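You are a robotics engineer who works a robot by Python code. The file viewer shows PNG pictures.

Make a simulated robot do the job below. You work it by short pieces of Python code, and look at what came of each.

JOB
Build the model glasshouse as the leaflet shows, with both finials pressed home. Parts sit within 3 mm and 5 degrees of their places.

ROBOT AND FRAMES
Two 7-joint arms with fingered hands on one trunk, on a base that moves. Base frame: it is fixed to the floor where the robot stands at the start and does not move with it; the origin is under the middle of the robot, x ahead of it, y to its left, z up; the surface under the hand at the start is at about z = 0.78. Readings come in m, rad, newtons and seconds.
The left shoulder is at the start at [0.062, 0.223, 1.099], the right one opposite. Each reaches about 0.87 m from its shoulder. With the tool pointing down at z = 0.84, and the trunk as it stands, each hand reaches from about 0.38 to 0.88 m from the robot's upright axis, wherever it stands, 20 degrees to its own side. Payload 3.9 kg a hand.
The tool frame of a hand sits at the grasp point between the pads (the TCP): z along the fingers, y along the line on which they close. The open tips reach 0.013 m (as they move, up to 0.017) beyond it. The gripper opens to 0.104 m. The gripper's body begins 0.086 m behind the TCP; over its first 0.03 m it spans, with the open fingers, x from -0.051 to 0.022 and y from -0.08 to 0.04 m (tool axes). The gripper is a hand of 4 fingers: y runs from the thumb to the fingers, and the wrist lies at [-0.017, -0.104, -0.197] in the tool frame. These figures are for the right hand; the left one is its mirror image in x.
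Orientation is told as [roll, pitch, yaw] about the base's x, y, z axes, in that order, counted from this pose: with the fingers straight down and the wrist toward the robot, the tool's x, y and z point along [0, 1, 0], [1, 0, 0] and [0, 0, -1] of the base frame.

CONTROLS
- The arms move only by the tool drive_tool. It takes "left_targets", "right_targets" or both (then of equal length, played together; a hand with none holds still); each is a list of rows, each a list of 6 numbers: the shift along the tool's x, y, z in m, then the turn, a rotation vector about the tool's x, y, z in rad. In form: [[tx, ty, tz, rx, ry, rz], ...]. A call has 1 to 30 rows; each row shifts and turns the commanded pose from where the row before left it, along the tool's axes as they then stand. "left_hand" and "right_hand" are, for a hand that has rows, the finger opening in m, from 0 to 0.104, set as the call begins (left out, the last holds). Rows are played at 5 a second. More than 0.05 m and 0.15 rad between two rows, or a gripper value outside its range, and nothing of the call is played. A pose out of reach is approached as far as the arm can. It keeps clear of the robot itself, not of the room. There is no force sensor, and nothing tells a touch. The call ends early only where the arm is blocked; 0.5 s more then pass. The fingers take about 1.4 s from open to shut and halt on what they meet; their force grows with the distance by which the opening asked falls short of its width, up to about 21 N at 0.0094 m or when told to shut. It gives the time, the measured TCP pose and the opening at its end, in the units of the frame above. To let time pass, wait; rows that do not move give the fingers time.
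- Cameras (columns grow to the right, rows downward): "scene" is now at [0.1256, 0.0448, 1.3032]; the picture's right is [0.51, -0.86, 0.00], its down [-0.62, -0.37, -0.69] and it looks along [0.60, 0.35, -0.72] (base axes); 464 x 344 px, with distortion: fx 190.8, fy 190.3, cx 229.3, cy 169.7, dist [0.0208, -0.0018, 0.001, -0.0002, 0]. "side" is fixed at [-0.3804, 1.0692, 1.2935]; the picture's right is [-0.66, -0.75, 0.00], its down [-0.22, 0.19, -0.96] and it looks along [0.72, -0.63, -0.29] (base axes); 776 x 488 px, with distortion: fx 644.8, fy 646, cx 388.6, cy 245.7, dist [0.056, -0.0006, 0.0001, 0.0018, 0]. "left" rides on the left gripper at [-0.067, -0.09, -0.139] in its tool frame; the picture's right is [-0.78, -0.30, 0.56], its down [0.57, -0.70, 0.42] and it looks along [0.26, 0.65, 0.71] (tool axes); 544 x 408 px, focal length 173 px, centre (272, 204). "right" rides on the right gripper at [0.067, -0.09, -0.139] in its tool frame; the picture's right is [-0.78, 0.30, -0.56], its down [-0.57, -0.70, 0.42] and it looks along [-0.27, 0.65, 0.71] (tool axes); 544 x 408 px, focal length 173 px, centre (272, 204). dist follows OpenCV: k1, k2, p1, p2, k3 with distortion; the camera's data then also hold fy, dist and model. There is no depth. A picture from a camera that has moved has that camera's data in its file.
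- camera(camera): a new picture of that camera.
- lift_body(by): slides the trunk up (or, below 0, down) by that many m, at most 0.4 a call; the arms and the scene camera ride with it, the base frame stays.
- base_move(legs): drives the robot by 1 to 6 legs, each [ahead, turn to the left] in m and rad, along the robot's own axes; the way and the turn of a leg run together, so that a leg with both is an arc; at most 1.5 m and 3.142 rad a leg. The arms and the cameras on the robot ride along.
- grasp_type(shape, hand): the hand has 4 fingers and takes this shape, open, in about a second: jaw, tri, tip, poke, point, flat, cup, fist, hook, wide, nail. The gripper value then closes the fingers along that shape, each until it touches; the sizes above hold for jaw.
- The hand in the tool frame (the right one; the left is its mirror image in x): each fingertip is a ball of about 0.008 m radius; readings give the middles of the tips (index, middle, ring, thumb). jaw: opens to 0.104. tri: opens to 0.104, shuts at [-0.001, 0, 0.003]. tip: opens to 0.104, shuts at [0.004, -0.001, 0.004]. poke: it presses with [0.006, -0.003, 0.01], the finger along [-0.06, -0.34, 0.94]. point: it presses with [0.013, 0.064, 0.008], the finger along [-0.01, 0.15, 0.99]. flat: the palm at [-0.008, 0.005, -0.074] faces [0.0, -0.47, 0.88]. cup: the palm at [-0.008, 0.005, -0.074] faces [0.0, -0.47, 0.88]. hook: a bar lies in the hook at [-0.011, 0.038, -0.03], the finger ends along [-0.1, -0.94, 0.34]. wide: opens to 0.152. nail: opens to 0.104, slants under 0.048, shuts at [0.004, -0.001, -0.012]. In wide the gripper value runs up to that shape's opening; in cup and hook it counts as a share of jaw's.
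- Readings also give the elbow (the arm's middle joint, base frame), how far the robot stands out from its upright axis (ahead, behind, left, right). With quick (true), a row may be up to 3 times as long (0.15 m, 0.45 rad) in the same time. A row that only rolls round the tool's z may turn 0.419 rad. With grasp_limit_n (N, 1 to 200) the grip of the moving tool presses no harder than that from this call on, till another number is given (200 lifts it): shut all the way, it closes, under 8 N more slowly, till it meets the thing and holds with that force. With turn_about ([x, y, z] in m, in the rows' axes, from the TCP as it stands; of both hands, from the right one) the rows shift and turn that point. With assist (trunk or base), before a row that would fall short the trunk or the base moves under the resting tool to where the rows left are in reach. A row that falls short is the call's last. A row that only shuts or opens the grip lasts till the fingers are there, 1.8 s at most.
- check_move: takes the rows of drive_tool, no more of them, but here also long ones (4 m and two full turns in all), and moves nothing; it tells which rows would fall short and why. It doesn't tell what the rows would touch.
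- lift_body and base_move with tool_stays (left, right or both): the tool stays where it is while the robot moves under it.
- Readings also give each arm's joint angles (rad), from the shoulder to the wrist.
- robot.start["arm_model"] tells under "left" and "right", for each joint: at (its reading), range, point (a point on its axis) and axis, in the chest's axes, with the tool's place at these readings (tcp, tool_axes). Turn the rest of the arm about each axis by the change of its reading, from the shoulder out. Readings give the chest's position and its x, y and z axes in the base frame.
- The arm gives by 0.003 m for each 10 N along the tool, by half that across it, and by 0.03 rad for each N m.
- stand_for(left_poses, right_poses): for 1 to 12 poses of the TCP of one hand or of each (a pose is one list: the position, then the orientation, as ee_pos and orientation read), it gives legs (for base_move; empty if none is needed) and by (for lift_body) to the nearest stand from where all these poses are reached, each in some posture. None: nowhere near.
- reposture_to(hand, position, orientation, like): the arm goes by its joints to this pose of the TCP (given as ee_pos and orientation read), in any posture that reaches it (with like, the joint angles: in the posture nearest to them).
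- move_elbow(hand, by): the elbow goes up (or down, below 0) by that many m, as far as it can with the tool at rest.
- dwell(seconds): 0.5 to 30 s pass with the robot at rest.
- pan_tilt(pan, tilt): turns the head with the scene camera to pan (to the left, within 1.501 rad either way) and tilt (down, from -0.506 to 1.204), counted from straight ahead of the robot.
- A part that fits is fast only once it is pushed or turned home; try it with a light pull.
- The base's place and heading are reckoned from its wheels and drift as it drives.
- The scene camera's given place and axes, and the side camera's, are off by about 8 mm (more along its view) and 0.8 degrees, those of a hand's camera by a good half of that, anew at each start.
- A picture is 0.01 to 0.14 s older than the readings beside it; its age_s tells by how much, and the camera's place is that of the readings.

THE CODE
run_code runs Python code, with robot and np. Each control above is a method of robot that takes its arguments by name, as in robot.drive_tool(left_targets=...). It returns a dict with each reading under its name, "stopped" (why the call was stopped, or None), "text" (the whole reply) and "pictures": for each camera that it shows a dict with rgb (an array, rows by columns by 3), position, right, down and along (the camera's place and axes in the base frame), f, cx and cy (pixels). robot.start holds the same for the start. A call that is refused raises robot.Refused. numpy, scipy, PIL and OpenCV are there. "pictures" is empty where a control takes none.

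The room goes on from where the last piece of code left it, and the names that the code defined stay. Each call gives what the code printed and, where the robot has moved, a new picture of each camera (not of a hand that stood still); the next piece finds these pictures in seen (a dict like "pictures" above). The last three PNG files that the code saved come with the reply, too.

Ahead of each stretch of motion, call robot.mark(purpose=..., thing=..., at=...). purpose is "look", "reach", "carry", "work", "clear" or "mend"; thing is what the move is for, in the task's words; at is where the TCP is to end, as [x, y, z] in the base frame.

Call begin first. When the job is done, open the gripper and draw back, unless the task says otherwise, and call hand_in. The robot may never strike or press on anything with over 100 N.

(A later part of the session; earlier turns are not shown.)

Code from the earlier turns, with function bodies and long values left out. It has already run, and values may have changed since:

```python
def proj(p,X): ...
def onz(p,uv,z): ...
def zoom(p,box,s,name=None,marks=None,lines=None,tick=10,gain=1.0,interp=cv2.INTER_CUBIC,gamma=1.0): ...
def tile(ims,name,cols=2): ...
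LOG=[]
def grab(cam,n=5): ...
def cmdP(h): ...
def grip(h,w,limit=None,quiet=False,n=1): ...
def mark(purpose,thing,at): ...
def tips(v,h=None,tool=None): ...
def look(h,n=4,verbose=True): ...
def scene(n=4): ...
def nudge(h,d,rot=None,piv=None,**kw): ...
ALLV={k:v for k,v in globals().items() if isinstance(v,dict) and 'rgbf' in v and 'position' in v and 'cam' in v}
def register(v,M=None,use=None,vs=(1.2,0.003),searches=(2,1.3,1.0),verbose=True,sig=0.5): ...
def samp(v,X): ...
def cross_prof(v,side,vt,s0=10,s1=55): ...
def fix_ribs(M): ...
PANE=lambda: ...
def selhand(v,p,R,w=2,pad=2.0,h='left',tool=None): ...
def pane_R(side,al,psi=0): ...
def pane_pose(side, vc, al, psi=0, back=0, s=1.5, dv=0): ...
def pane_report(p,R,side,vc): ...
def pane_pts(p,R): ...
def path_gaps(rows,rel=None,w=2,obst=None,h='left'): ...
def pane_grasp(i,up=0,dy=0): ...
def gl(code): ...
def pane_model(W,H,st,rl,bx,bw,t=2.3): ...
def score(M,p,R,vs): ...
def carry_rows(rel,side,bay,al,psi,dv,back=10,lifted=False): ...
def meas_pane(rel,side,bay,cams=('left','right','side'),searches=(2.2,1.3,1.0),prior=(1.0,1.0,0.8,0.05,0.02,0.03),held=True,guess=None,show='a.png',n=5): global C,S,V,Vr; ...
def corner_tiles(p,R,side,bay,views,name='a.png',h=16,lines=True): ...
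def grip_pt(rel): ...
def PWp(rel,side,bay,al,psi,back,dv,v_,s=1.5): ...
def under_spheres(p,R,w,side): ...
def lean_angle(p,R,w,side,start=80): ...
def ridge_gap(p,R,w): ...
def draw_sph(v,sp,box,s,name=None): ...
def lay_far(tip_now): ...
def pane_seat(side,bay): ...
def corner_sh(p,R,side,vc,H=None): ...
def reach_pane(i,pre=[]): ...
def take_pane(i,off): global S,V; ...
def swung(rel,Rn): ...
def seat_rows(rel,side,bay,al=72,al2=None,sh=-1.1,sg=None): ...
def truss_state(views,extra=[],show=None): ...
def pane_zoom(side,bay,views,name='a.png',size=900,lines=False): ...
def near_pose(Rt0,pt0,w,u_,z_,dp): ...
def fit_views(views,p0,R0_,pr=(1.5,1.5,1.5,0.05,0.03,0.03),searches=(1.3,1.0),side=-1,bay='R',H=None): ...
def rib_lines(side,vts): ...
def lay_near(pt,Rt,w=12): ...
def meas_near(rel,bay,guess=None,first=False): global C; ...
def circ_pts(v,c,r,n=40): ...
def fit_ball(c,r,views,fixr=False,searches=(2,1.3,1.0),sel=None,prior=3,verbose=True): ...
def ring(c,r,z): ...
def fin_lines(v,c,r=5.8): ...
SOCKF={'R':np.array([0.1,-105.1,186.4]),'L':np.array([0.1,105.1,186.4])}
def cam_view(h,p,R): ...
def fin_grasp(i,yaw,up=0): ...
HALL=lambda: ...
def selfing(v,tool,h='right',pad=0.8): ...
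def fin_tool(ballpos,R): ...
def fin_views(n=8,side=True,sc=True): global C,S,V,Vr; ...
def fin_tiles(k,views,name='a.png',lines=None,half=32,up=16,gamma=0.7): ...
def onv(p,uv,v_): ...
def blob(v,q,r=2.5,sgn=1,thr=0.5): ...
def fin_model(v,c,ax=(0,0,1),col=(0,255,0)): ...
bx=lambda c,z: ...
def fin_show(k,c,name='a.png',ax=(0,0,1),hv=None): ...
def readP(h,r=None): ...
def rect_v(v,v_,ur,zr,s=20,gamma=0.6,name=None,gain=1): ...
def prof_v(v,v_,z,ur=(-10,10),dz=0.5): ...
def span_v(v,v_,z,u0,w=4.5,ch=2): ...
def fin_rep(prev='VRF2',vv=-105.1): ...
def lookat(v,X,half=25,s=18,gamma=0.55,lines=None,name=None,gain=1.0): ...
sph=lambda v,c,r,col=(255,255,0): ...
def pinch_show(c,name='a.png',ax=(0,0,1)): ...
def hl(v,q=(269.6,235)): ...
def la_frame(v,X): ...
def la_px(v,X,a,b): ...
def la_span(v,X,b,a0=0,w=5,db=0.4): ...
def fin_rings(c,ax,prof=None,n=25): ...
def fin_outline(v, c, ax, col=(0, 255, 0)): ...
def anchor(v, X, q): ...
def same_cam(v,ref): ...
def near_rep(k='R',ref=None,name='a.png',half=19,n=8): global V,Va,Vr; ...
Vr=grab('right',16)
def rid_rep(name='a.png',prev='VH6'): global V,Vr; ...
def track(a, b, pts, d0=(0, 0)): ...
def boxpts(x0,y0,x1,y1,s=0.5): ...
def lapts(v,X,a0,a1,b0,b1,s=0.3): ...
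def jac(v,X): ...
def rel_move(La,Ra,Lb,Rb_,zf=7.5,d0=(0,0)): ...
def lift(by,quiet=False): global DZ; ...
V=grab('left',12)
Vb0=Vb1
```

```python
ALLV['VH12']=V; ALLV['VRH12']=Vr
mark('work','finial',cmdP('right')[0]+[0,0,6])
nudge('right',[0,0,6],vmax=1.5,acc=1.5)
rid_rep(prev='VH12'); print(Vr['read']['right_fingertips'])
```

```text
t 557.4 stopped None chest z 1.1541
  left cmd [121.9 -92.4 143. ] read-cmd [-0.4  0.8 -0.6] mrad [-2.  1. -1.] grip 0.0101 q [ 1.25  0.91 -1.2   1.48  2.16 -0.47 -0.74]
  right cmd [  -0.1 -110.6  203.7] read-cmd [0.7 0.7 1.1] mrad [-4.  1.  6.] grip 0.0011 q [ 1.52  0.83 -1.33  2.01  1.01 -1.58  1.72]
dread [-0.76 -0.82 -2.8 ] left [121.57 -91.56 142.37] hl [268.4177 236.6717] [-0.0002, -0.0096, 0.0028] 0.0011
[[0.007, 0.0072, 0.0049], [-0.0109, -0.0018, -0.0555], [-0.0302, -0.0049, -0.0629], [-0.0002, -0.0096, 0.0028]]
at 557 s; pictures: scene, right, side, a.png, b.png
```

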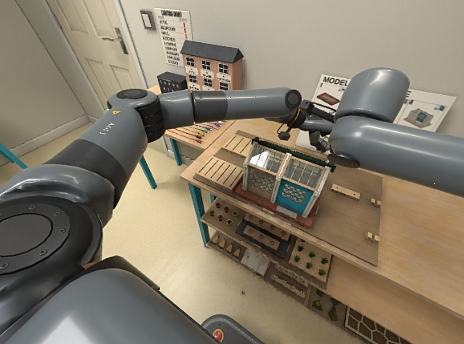

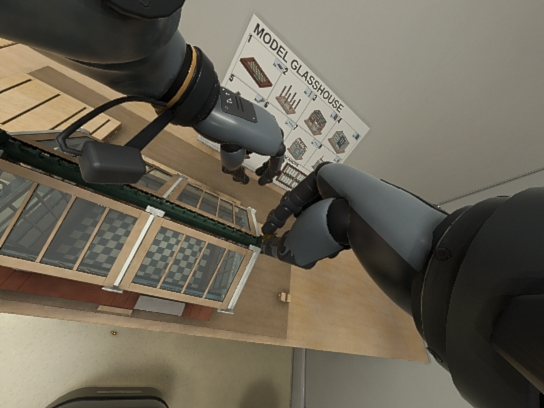

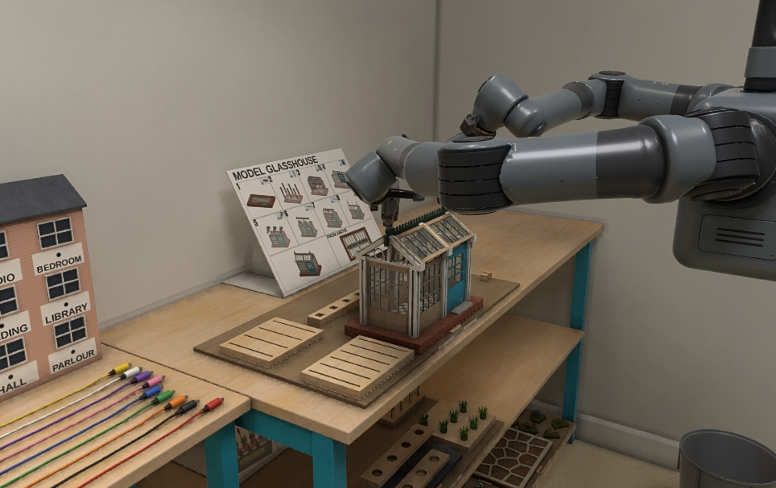

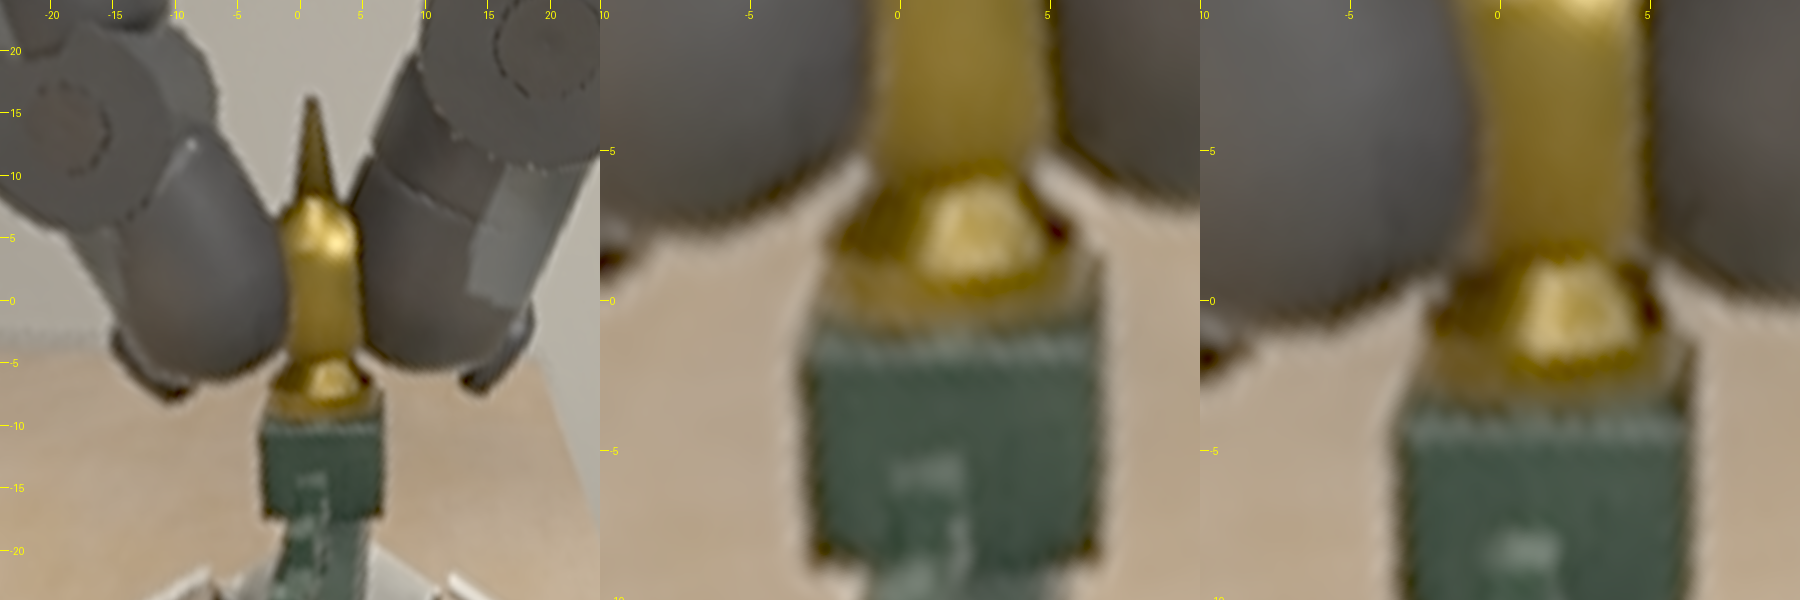

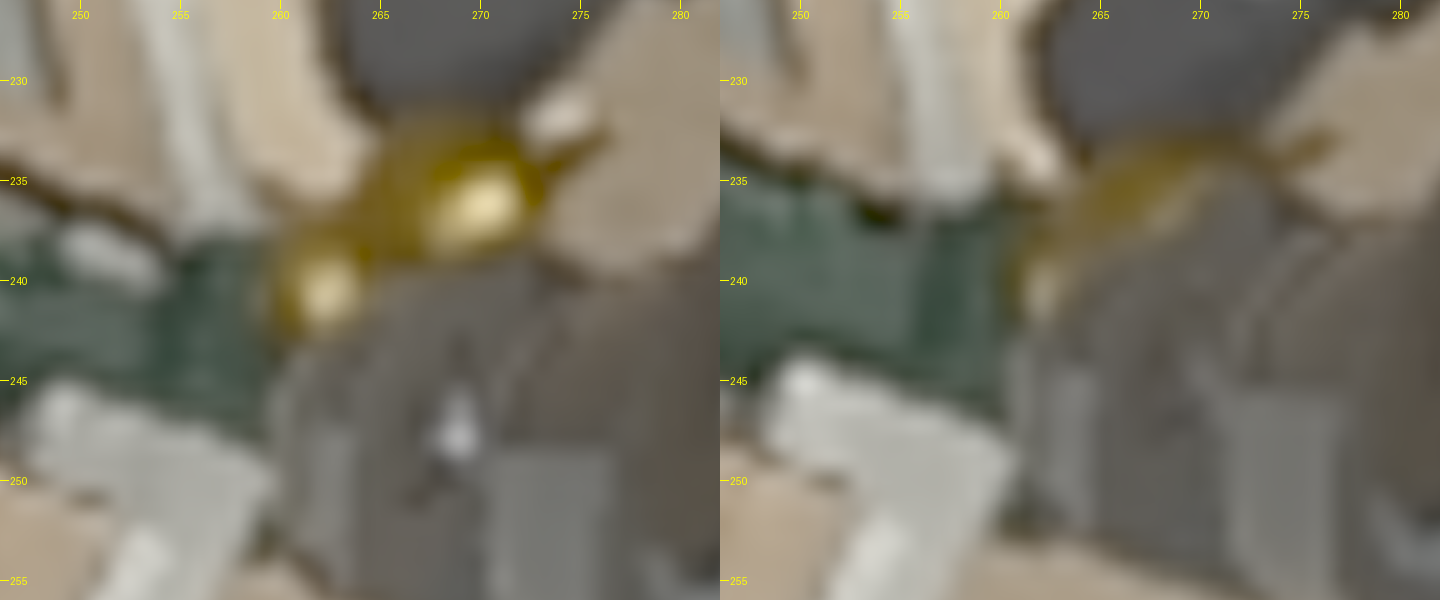

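```python
ALLV['VH13']=V
p_,R_=cmdP('right')
mark('work','finial',p_+[0,0,-7])
nudge('right',[0,0,-7],vmax=1.8,acc=1.8,quiet=True)
Vp=same_cam(grab('left',8),Vb0); print(LOG[-1]['right_fingertips'],readP('right')-cmdP('right')[0])
mark('clear','finial',p_+[0,0,45])
nudge('right',[0,0,2.5],vmax=1,acc=1.5,grip=26,n=4,quiet=True)
V=same_cam(grab('left',12),Vb0); X=SOCKF['R']; print(LOG[-1]['right_fingertips'])
tile([lookat(Vp,X+[0,0,12],24,14,gamma=0.55),lookat(V,X+[0,0,12],24,14,gamma=0.55)],'a.png')
```

```text
[[0.007, 0.0072, 0.0049], [-0.0109, -0.0018, -0.0555], [-0.0302, -0.0049, -0.0629], [-0.0002, -0.0096, 0.0028]] [-0.0389  0.116   3.0744]
[[0.0087, 0.02, 0.0037], [-0.0108, -0.0048, -0.0463], [-0.0299, -0.0075, -0.0544], [0.0005, -0.0219, 0.0035]]
at 561 s; pictures: scene, right, side, a.png
```

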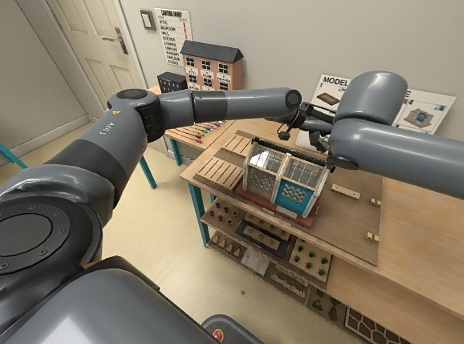

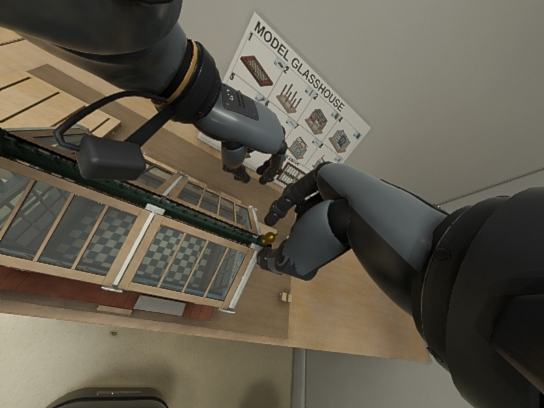

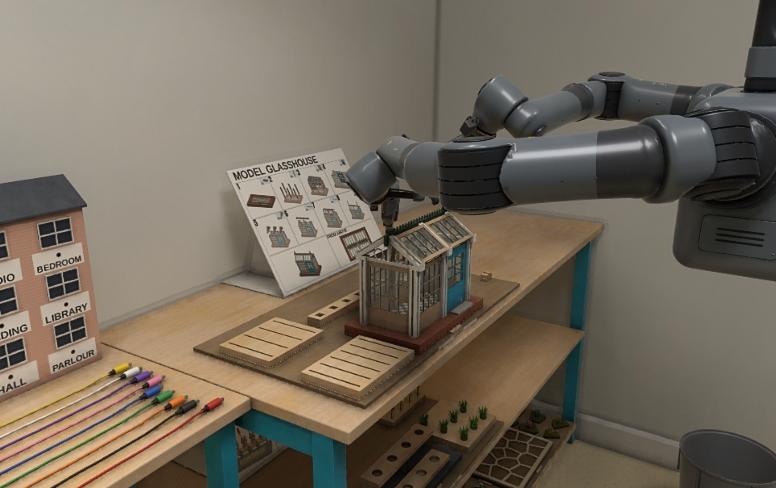

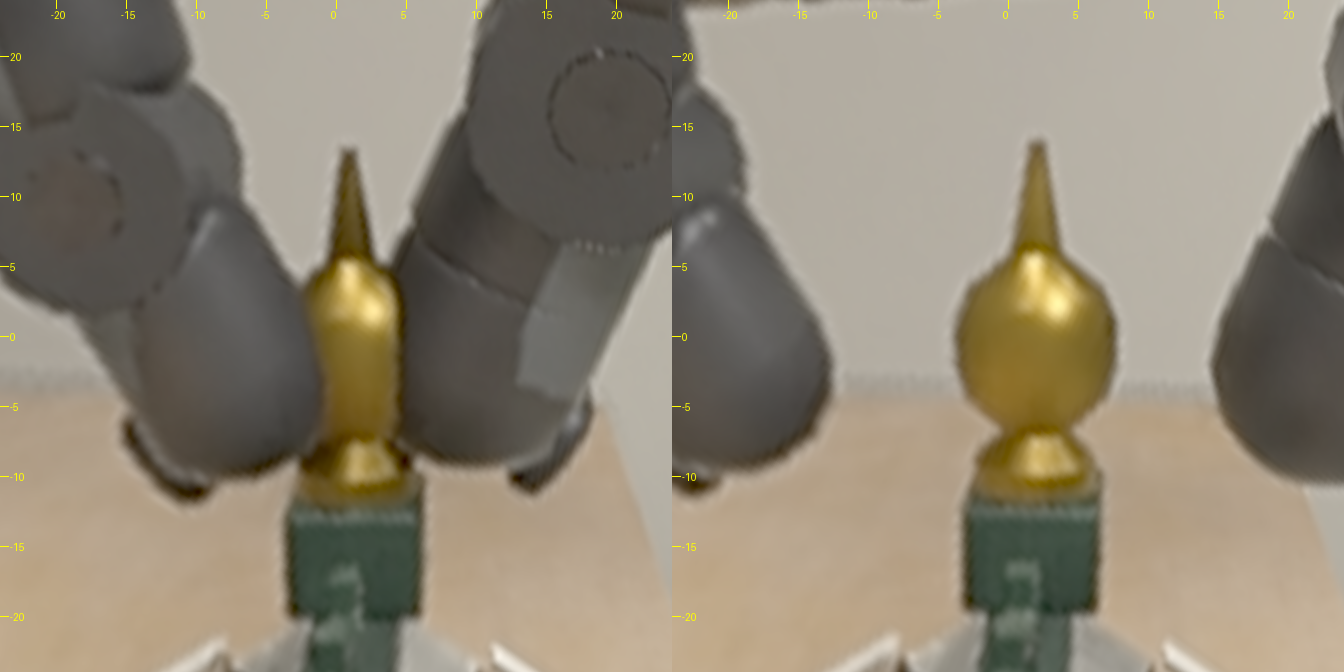

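```python
ALLV['VH14']=V
Vr=look('right',10); tp=tips(Vr); print(np.round(tp,1))
cb_,r_=fit_ball(np.array([0,-105.1,196.9]),5.7,[Vr],fixr=True)
cbz=onz(Vr,proj(Vr,cb_),196.9)[0]; print(cbz,(tp[0]+tp[3])/2)
pinch_show(cbz)
```

```text
right n 70 rms 0.15 dv [ 0.1 -0.4 -0.3  0.7  0.6 -0.7]
right tool [   0.12 -110.46  199.69] off [0.18 0.17 0.49] [-4.4 -0.2  5.4]
[[  21.5 -106.   196. ]
 [  -6.8 -119.9  246. ]
 [ -13.3 -138.   254.2]
 [ -21.2 -105.6  196.2]]
ball [  -1.18 -106.17  199.02    5.7 ] [(22, 0.13)]
[  -0.0605 -107.4019  196.9   ] [   0.1203 -105.7811  196.0667]
at 561 s; pictures: a.png
```

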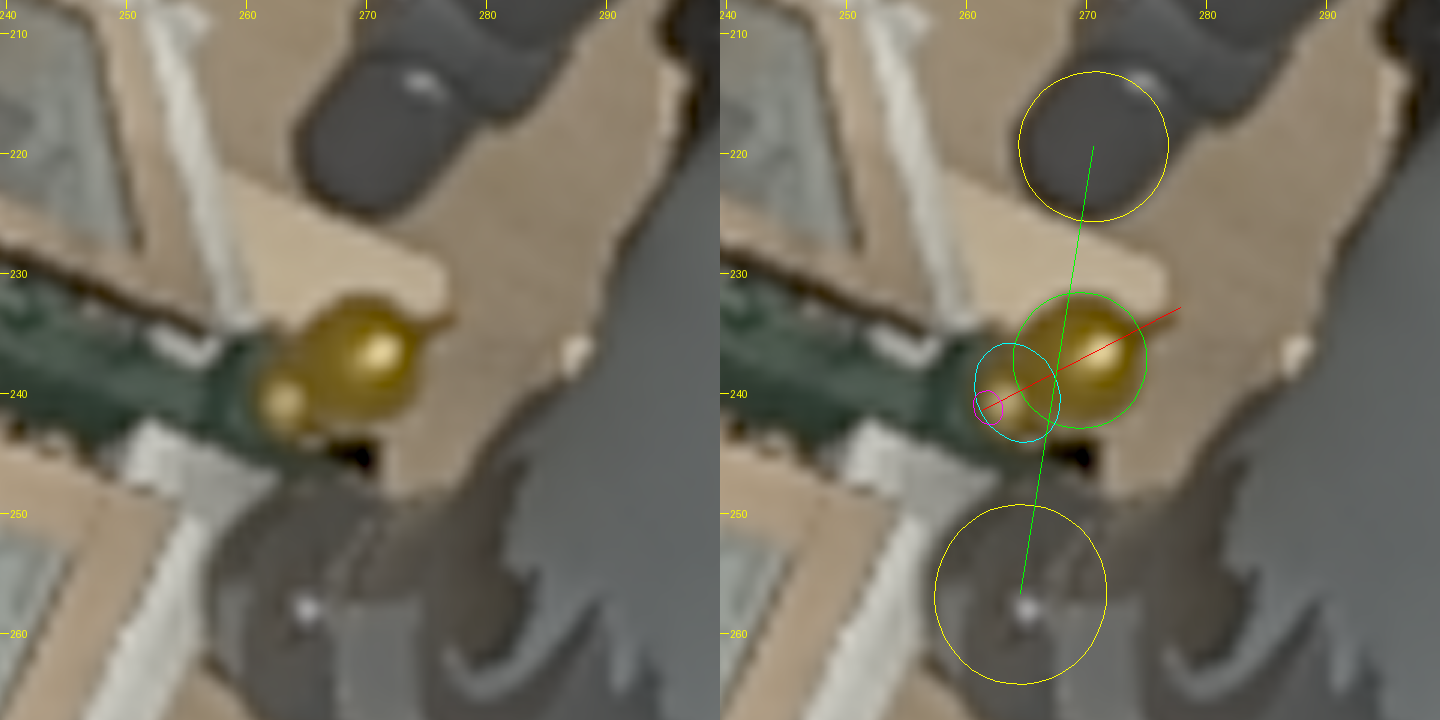

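```python
p_,R_=cmdP('right')
mark('work','finial',p_+[-0.7,-0.4,-1.5])
nudge('right',[-0.7,-0.4,5.6],vmax=3,acc=2,grip=17,quiet=True)
V=same_cam(grab('left',8),Vb0); X=SOCKF['R']; a_=lookat(V,X+[0,0,12],24,14,gamma=0.55)
Vr=look('right',8); tp=tips(Vr); print((tp[0]+tp[3])/2,Vr['read']['right_fingertips'])
a_.save('a.png'); pinch_show(np.array([-0.06,-107.4,196.9]),'b.png')
```

```text
right n 69 rms 0.11 dv [-0.6 -0.4 -0.6  0.8 -0.2 -0.8]
right tool [  -0.81 -110.23  204.55] off [-0.05  0.81 -0.25] [-3.6  0.2  5.4]
[  -1.4618 -106.2221  201.3372] [[0.0075, 0.015, 0.0041], [-0.0108, -0.0048, -0.0463], [-0.0299, -0.0075, -0.0544], [0.0001, -0.0179, 0.0023]]
at 562 s; pictures: scene, right, side, a.png, b.png
```

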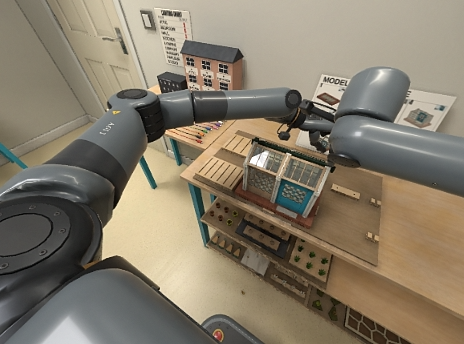

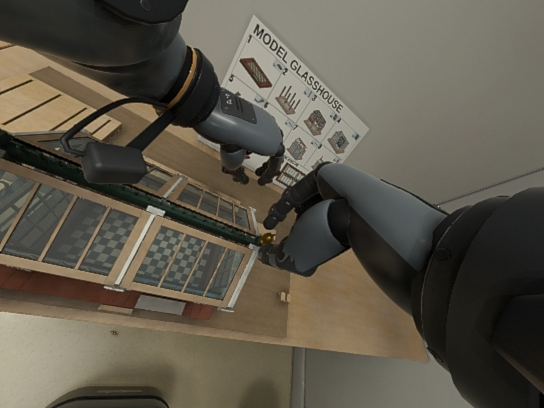

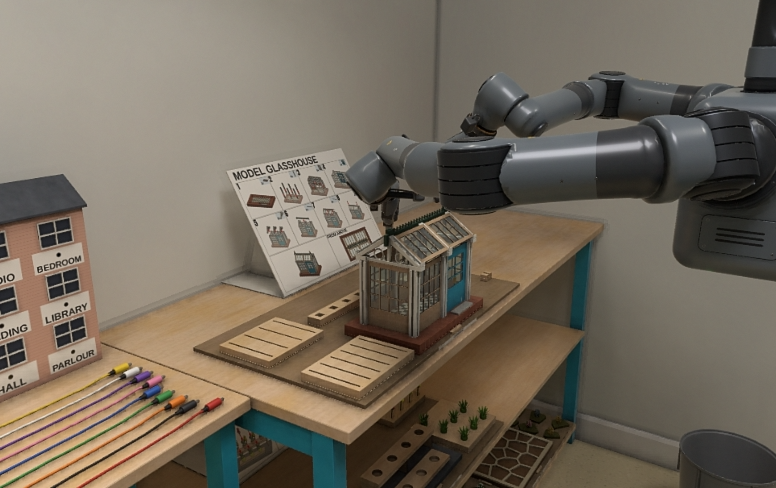

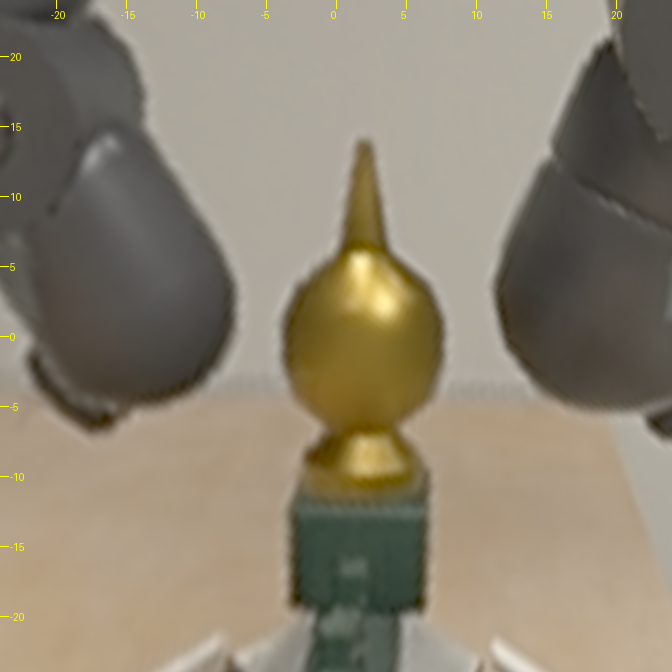

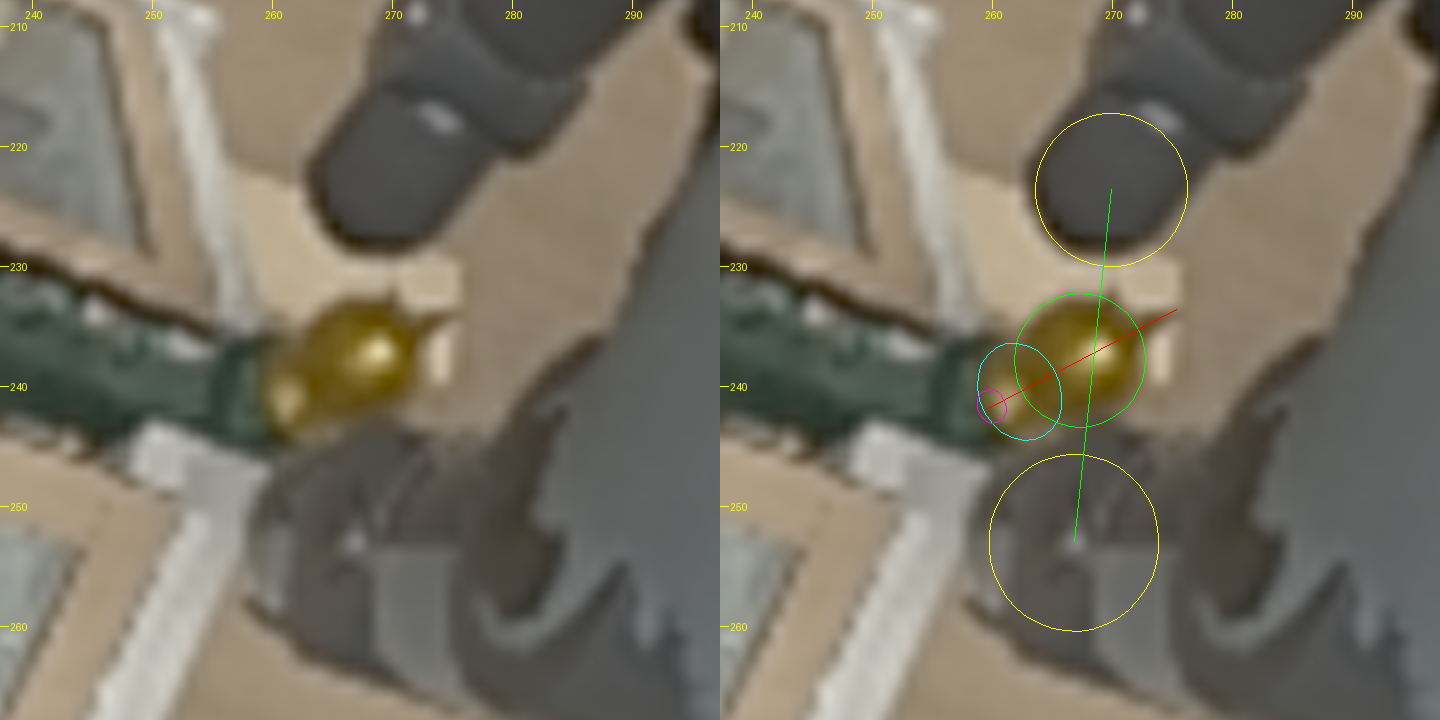

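```python
grip('right',0,7,quiet=True); Va_=same_cam(grab('left',8),Vb0); print(LOG[-1]['right_fingertips'],readP('right')-cmdP('right')[0])
nudge('right',[0,0,-6],vmax=1.5,acc=1.5)
V=same_cam(grab('left',8),Vb0); print(LOG[-1]['right_fingertips'])
tile([lookat(Va_,X+[0,0,12],24,14,gamma=0.55),lookat(V,X+[0,0,12],24,14,gamma=0.55)],'a.png')
```

```text
[[0.0078, 0.0093, 0.0036], [-0.0114, -0.0045, -0.0508], [-0.0304, -0.007, -0.0591], [-0.0009, -0.0118, 0.003]] [-0.8805  0.2447  0.4744]
t 565.2 stopped None chest z 1.1545
  left cmd [121.9 -92.4 143. ] read-cmd [-1.   0.8 -0.3] mrad [-3. -1. -2.] grip 0.0101 q [ 1.25  0.91 -1.2   1.48  2.16 -0.47 -0.74]
  right cmd [  -0.8 -111.   198.8] read-cmd [-0.6 -0.3  4.7] mrad [-2. -2.  6.] grip 0.0042 q [ 1.52  0.83 -1.33  2.02  1.   -1.58  1.72]
[[0.0072, 0.0094, 0.0048], [-0.0111, -0.0033, -0.057], [-0.0289, -0.0059, -0.0645], [-0.0011, -0.011, 0.0031]]
at 565 s; pictures: scene, right, side, a.png
```

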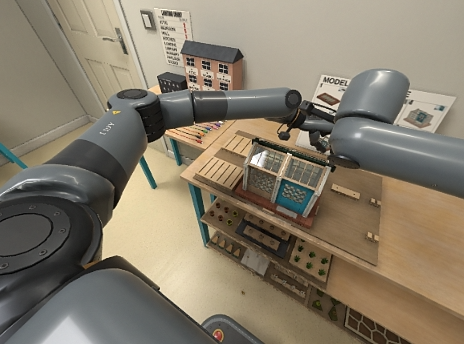

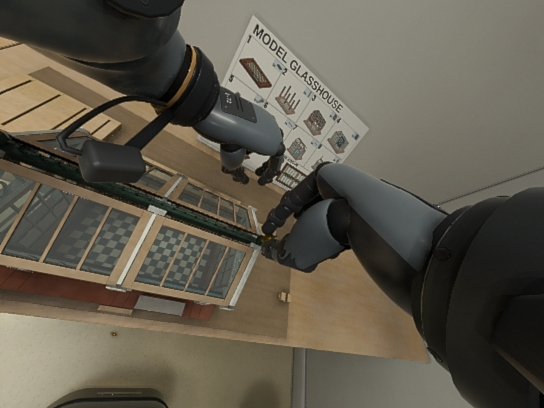

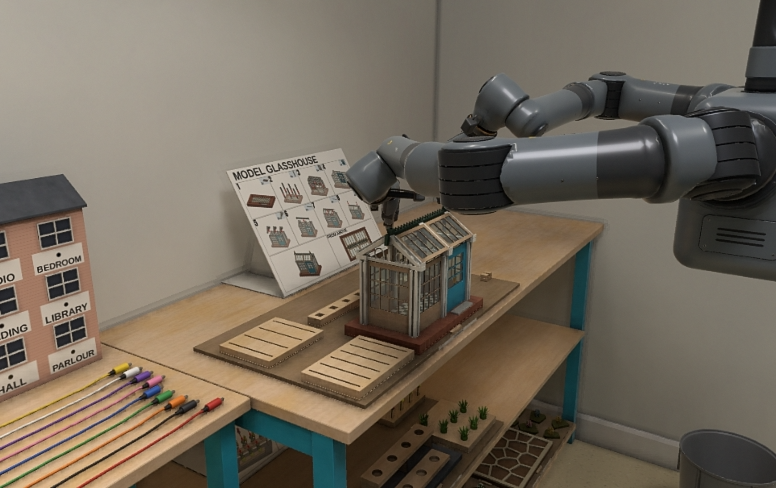

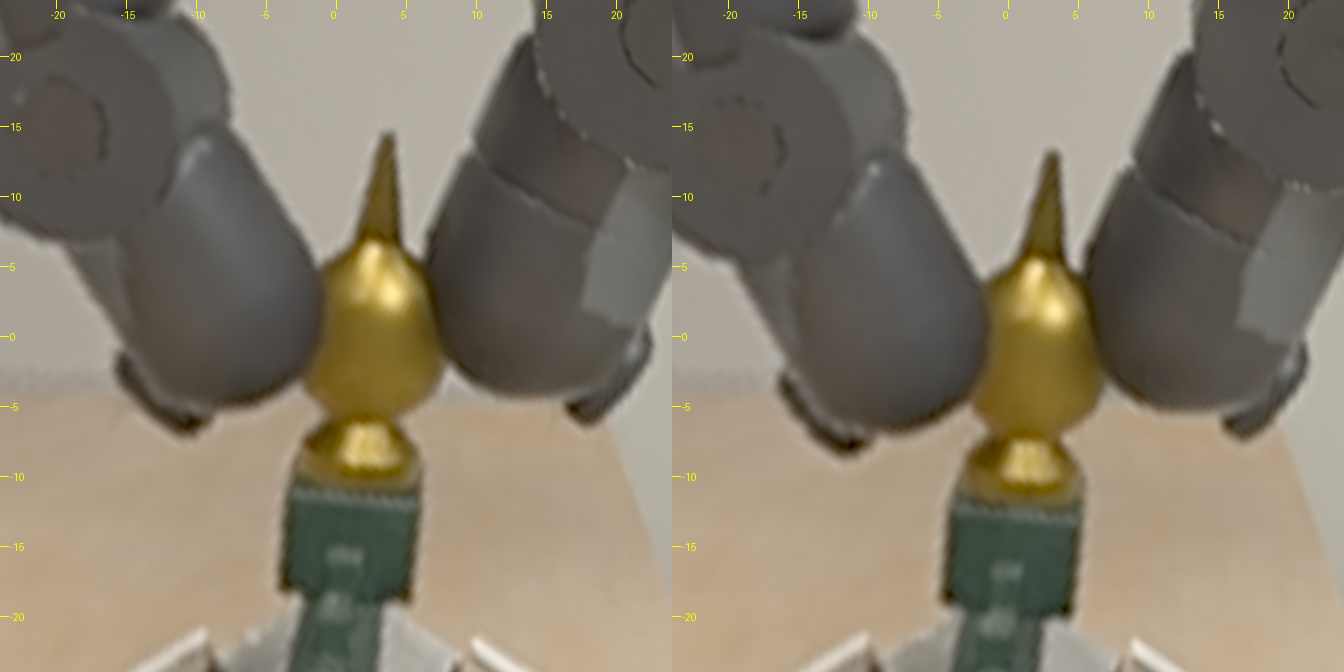

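```python
p_,R_=cmdP('right')
mark('clear','finial',p_+[0,0,45])
nudge('right',[0.3,0,3.5],vmax=1.5,acc=2,quiet=True)
nudge('right',[0,0,1.5],vmax=0.5,acc=1.5,grip=28,n=3,quiet=True)
V=same_cam(grab('left',12),Vb0)
tile([lookat(ALLV['VH14'],X+[0,0,5],30,12,gamma=0.55),lookat(V,X+[0,0,5],30,12,gamma=0.55)],'a.png')
```

```text
at 568 s; pictures: scene, right, side, a.png
```

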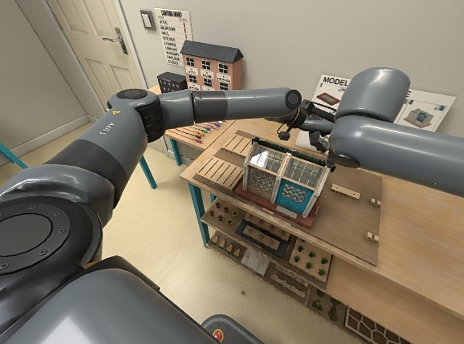

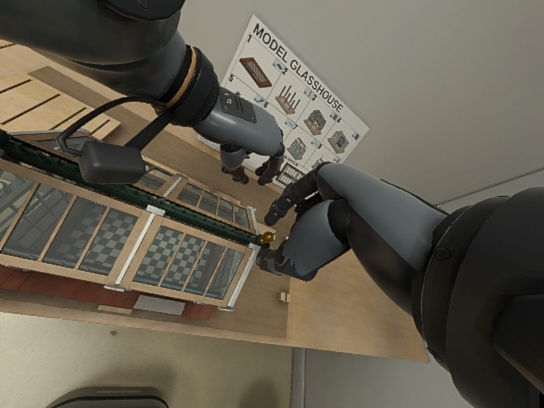

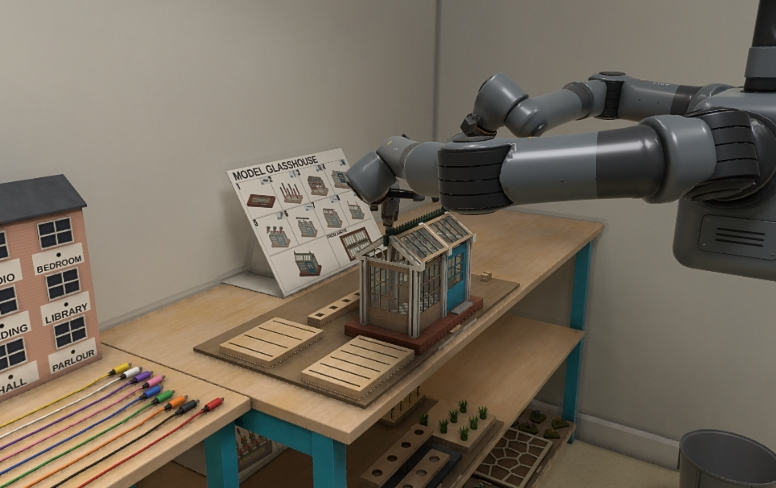

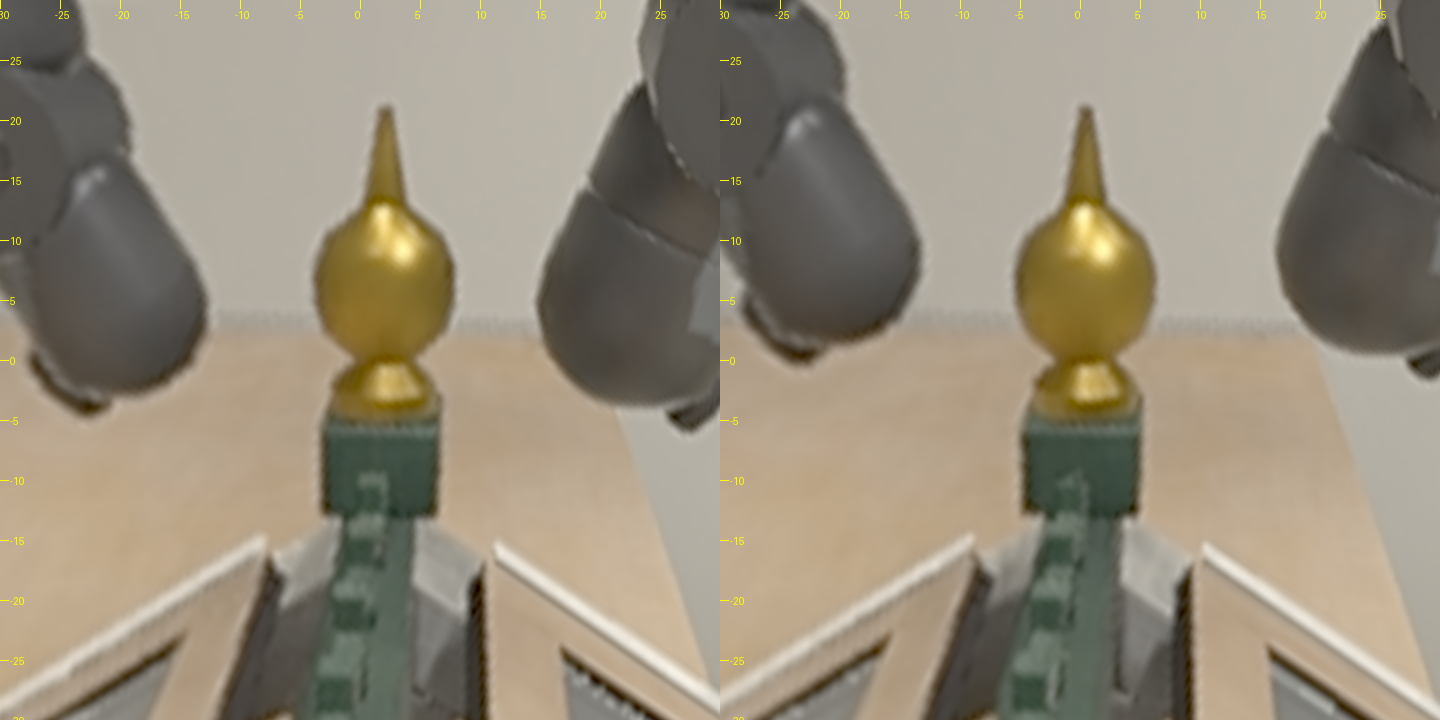

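```python
ALLV['VH15']=V
S=grab('side',8); C=scene(12); register(C,HALL(),vs=(1.5,0.003),verbose=False); Vr=look('right',12)
ALLV['SFL']=S; ALLV['CFL']=C; ALLV['VRFL']=Vr
zoom(S,(200,330,640,488),3.2,'a.png',tick=20,gamma=0.7)
zoom(C,(175,160,400,344),6,'b.png',tick=10,gamma=0.8)
tile([zoom(Vr,(99,318,129,348),22,tick=5),zoom(C,(232,282,252,302),33,tick=5)],'c.png')
```

```text
right n 70 rms 0.10 dv [-1.  -0.1  0.5 -0.4  0.7  0.6]
right tool [  -0.3  -110.85  203.98] off [0.16 0.19 0.18] [-3.7 -0.   5.2]
at 568 s; pictures: a.png, b.png, c.png
```

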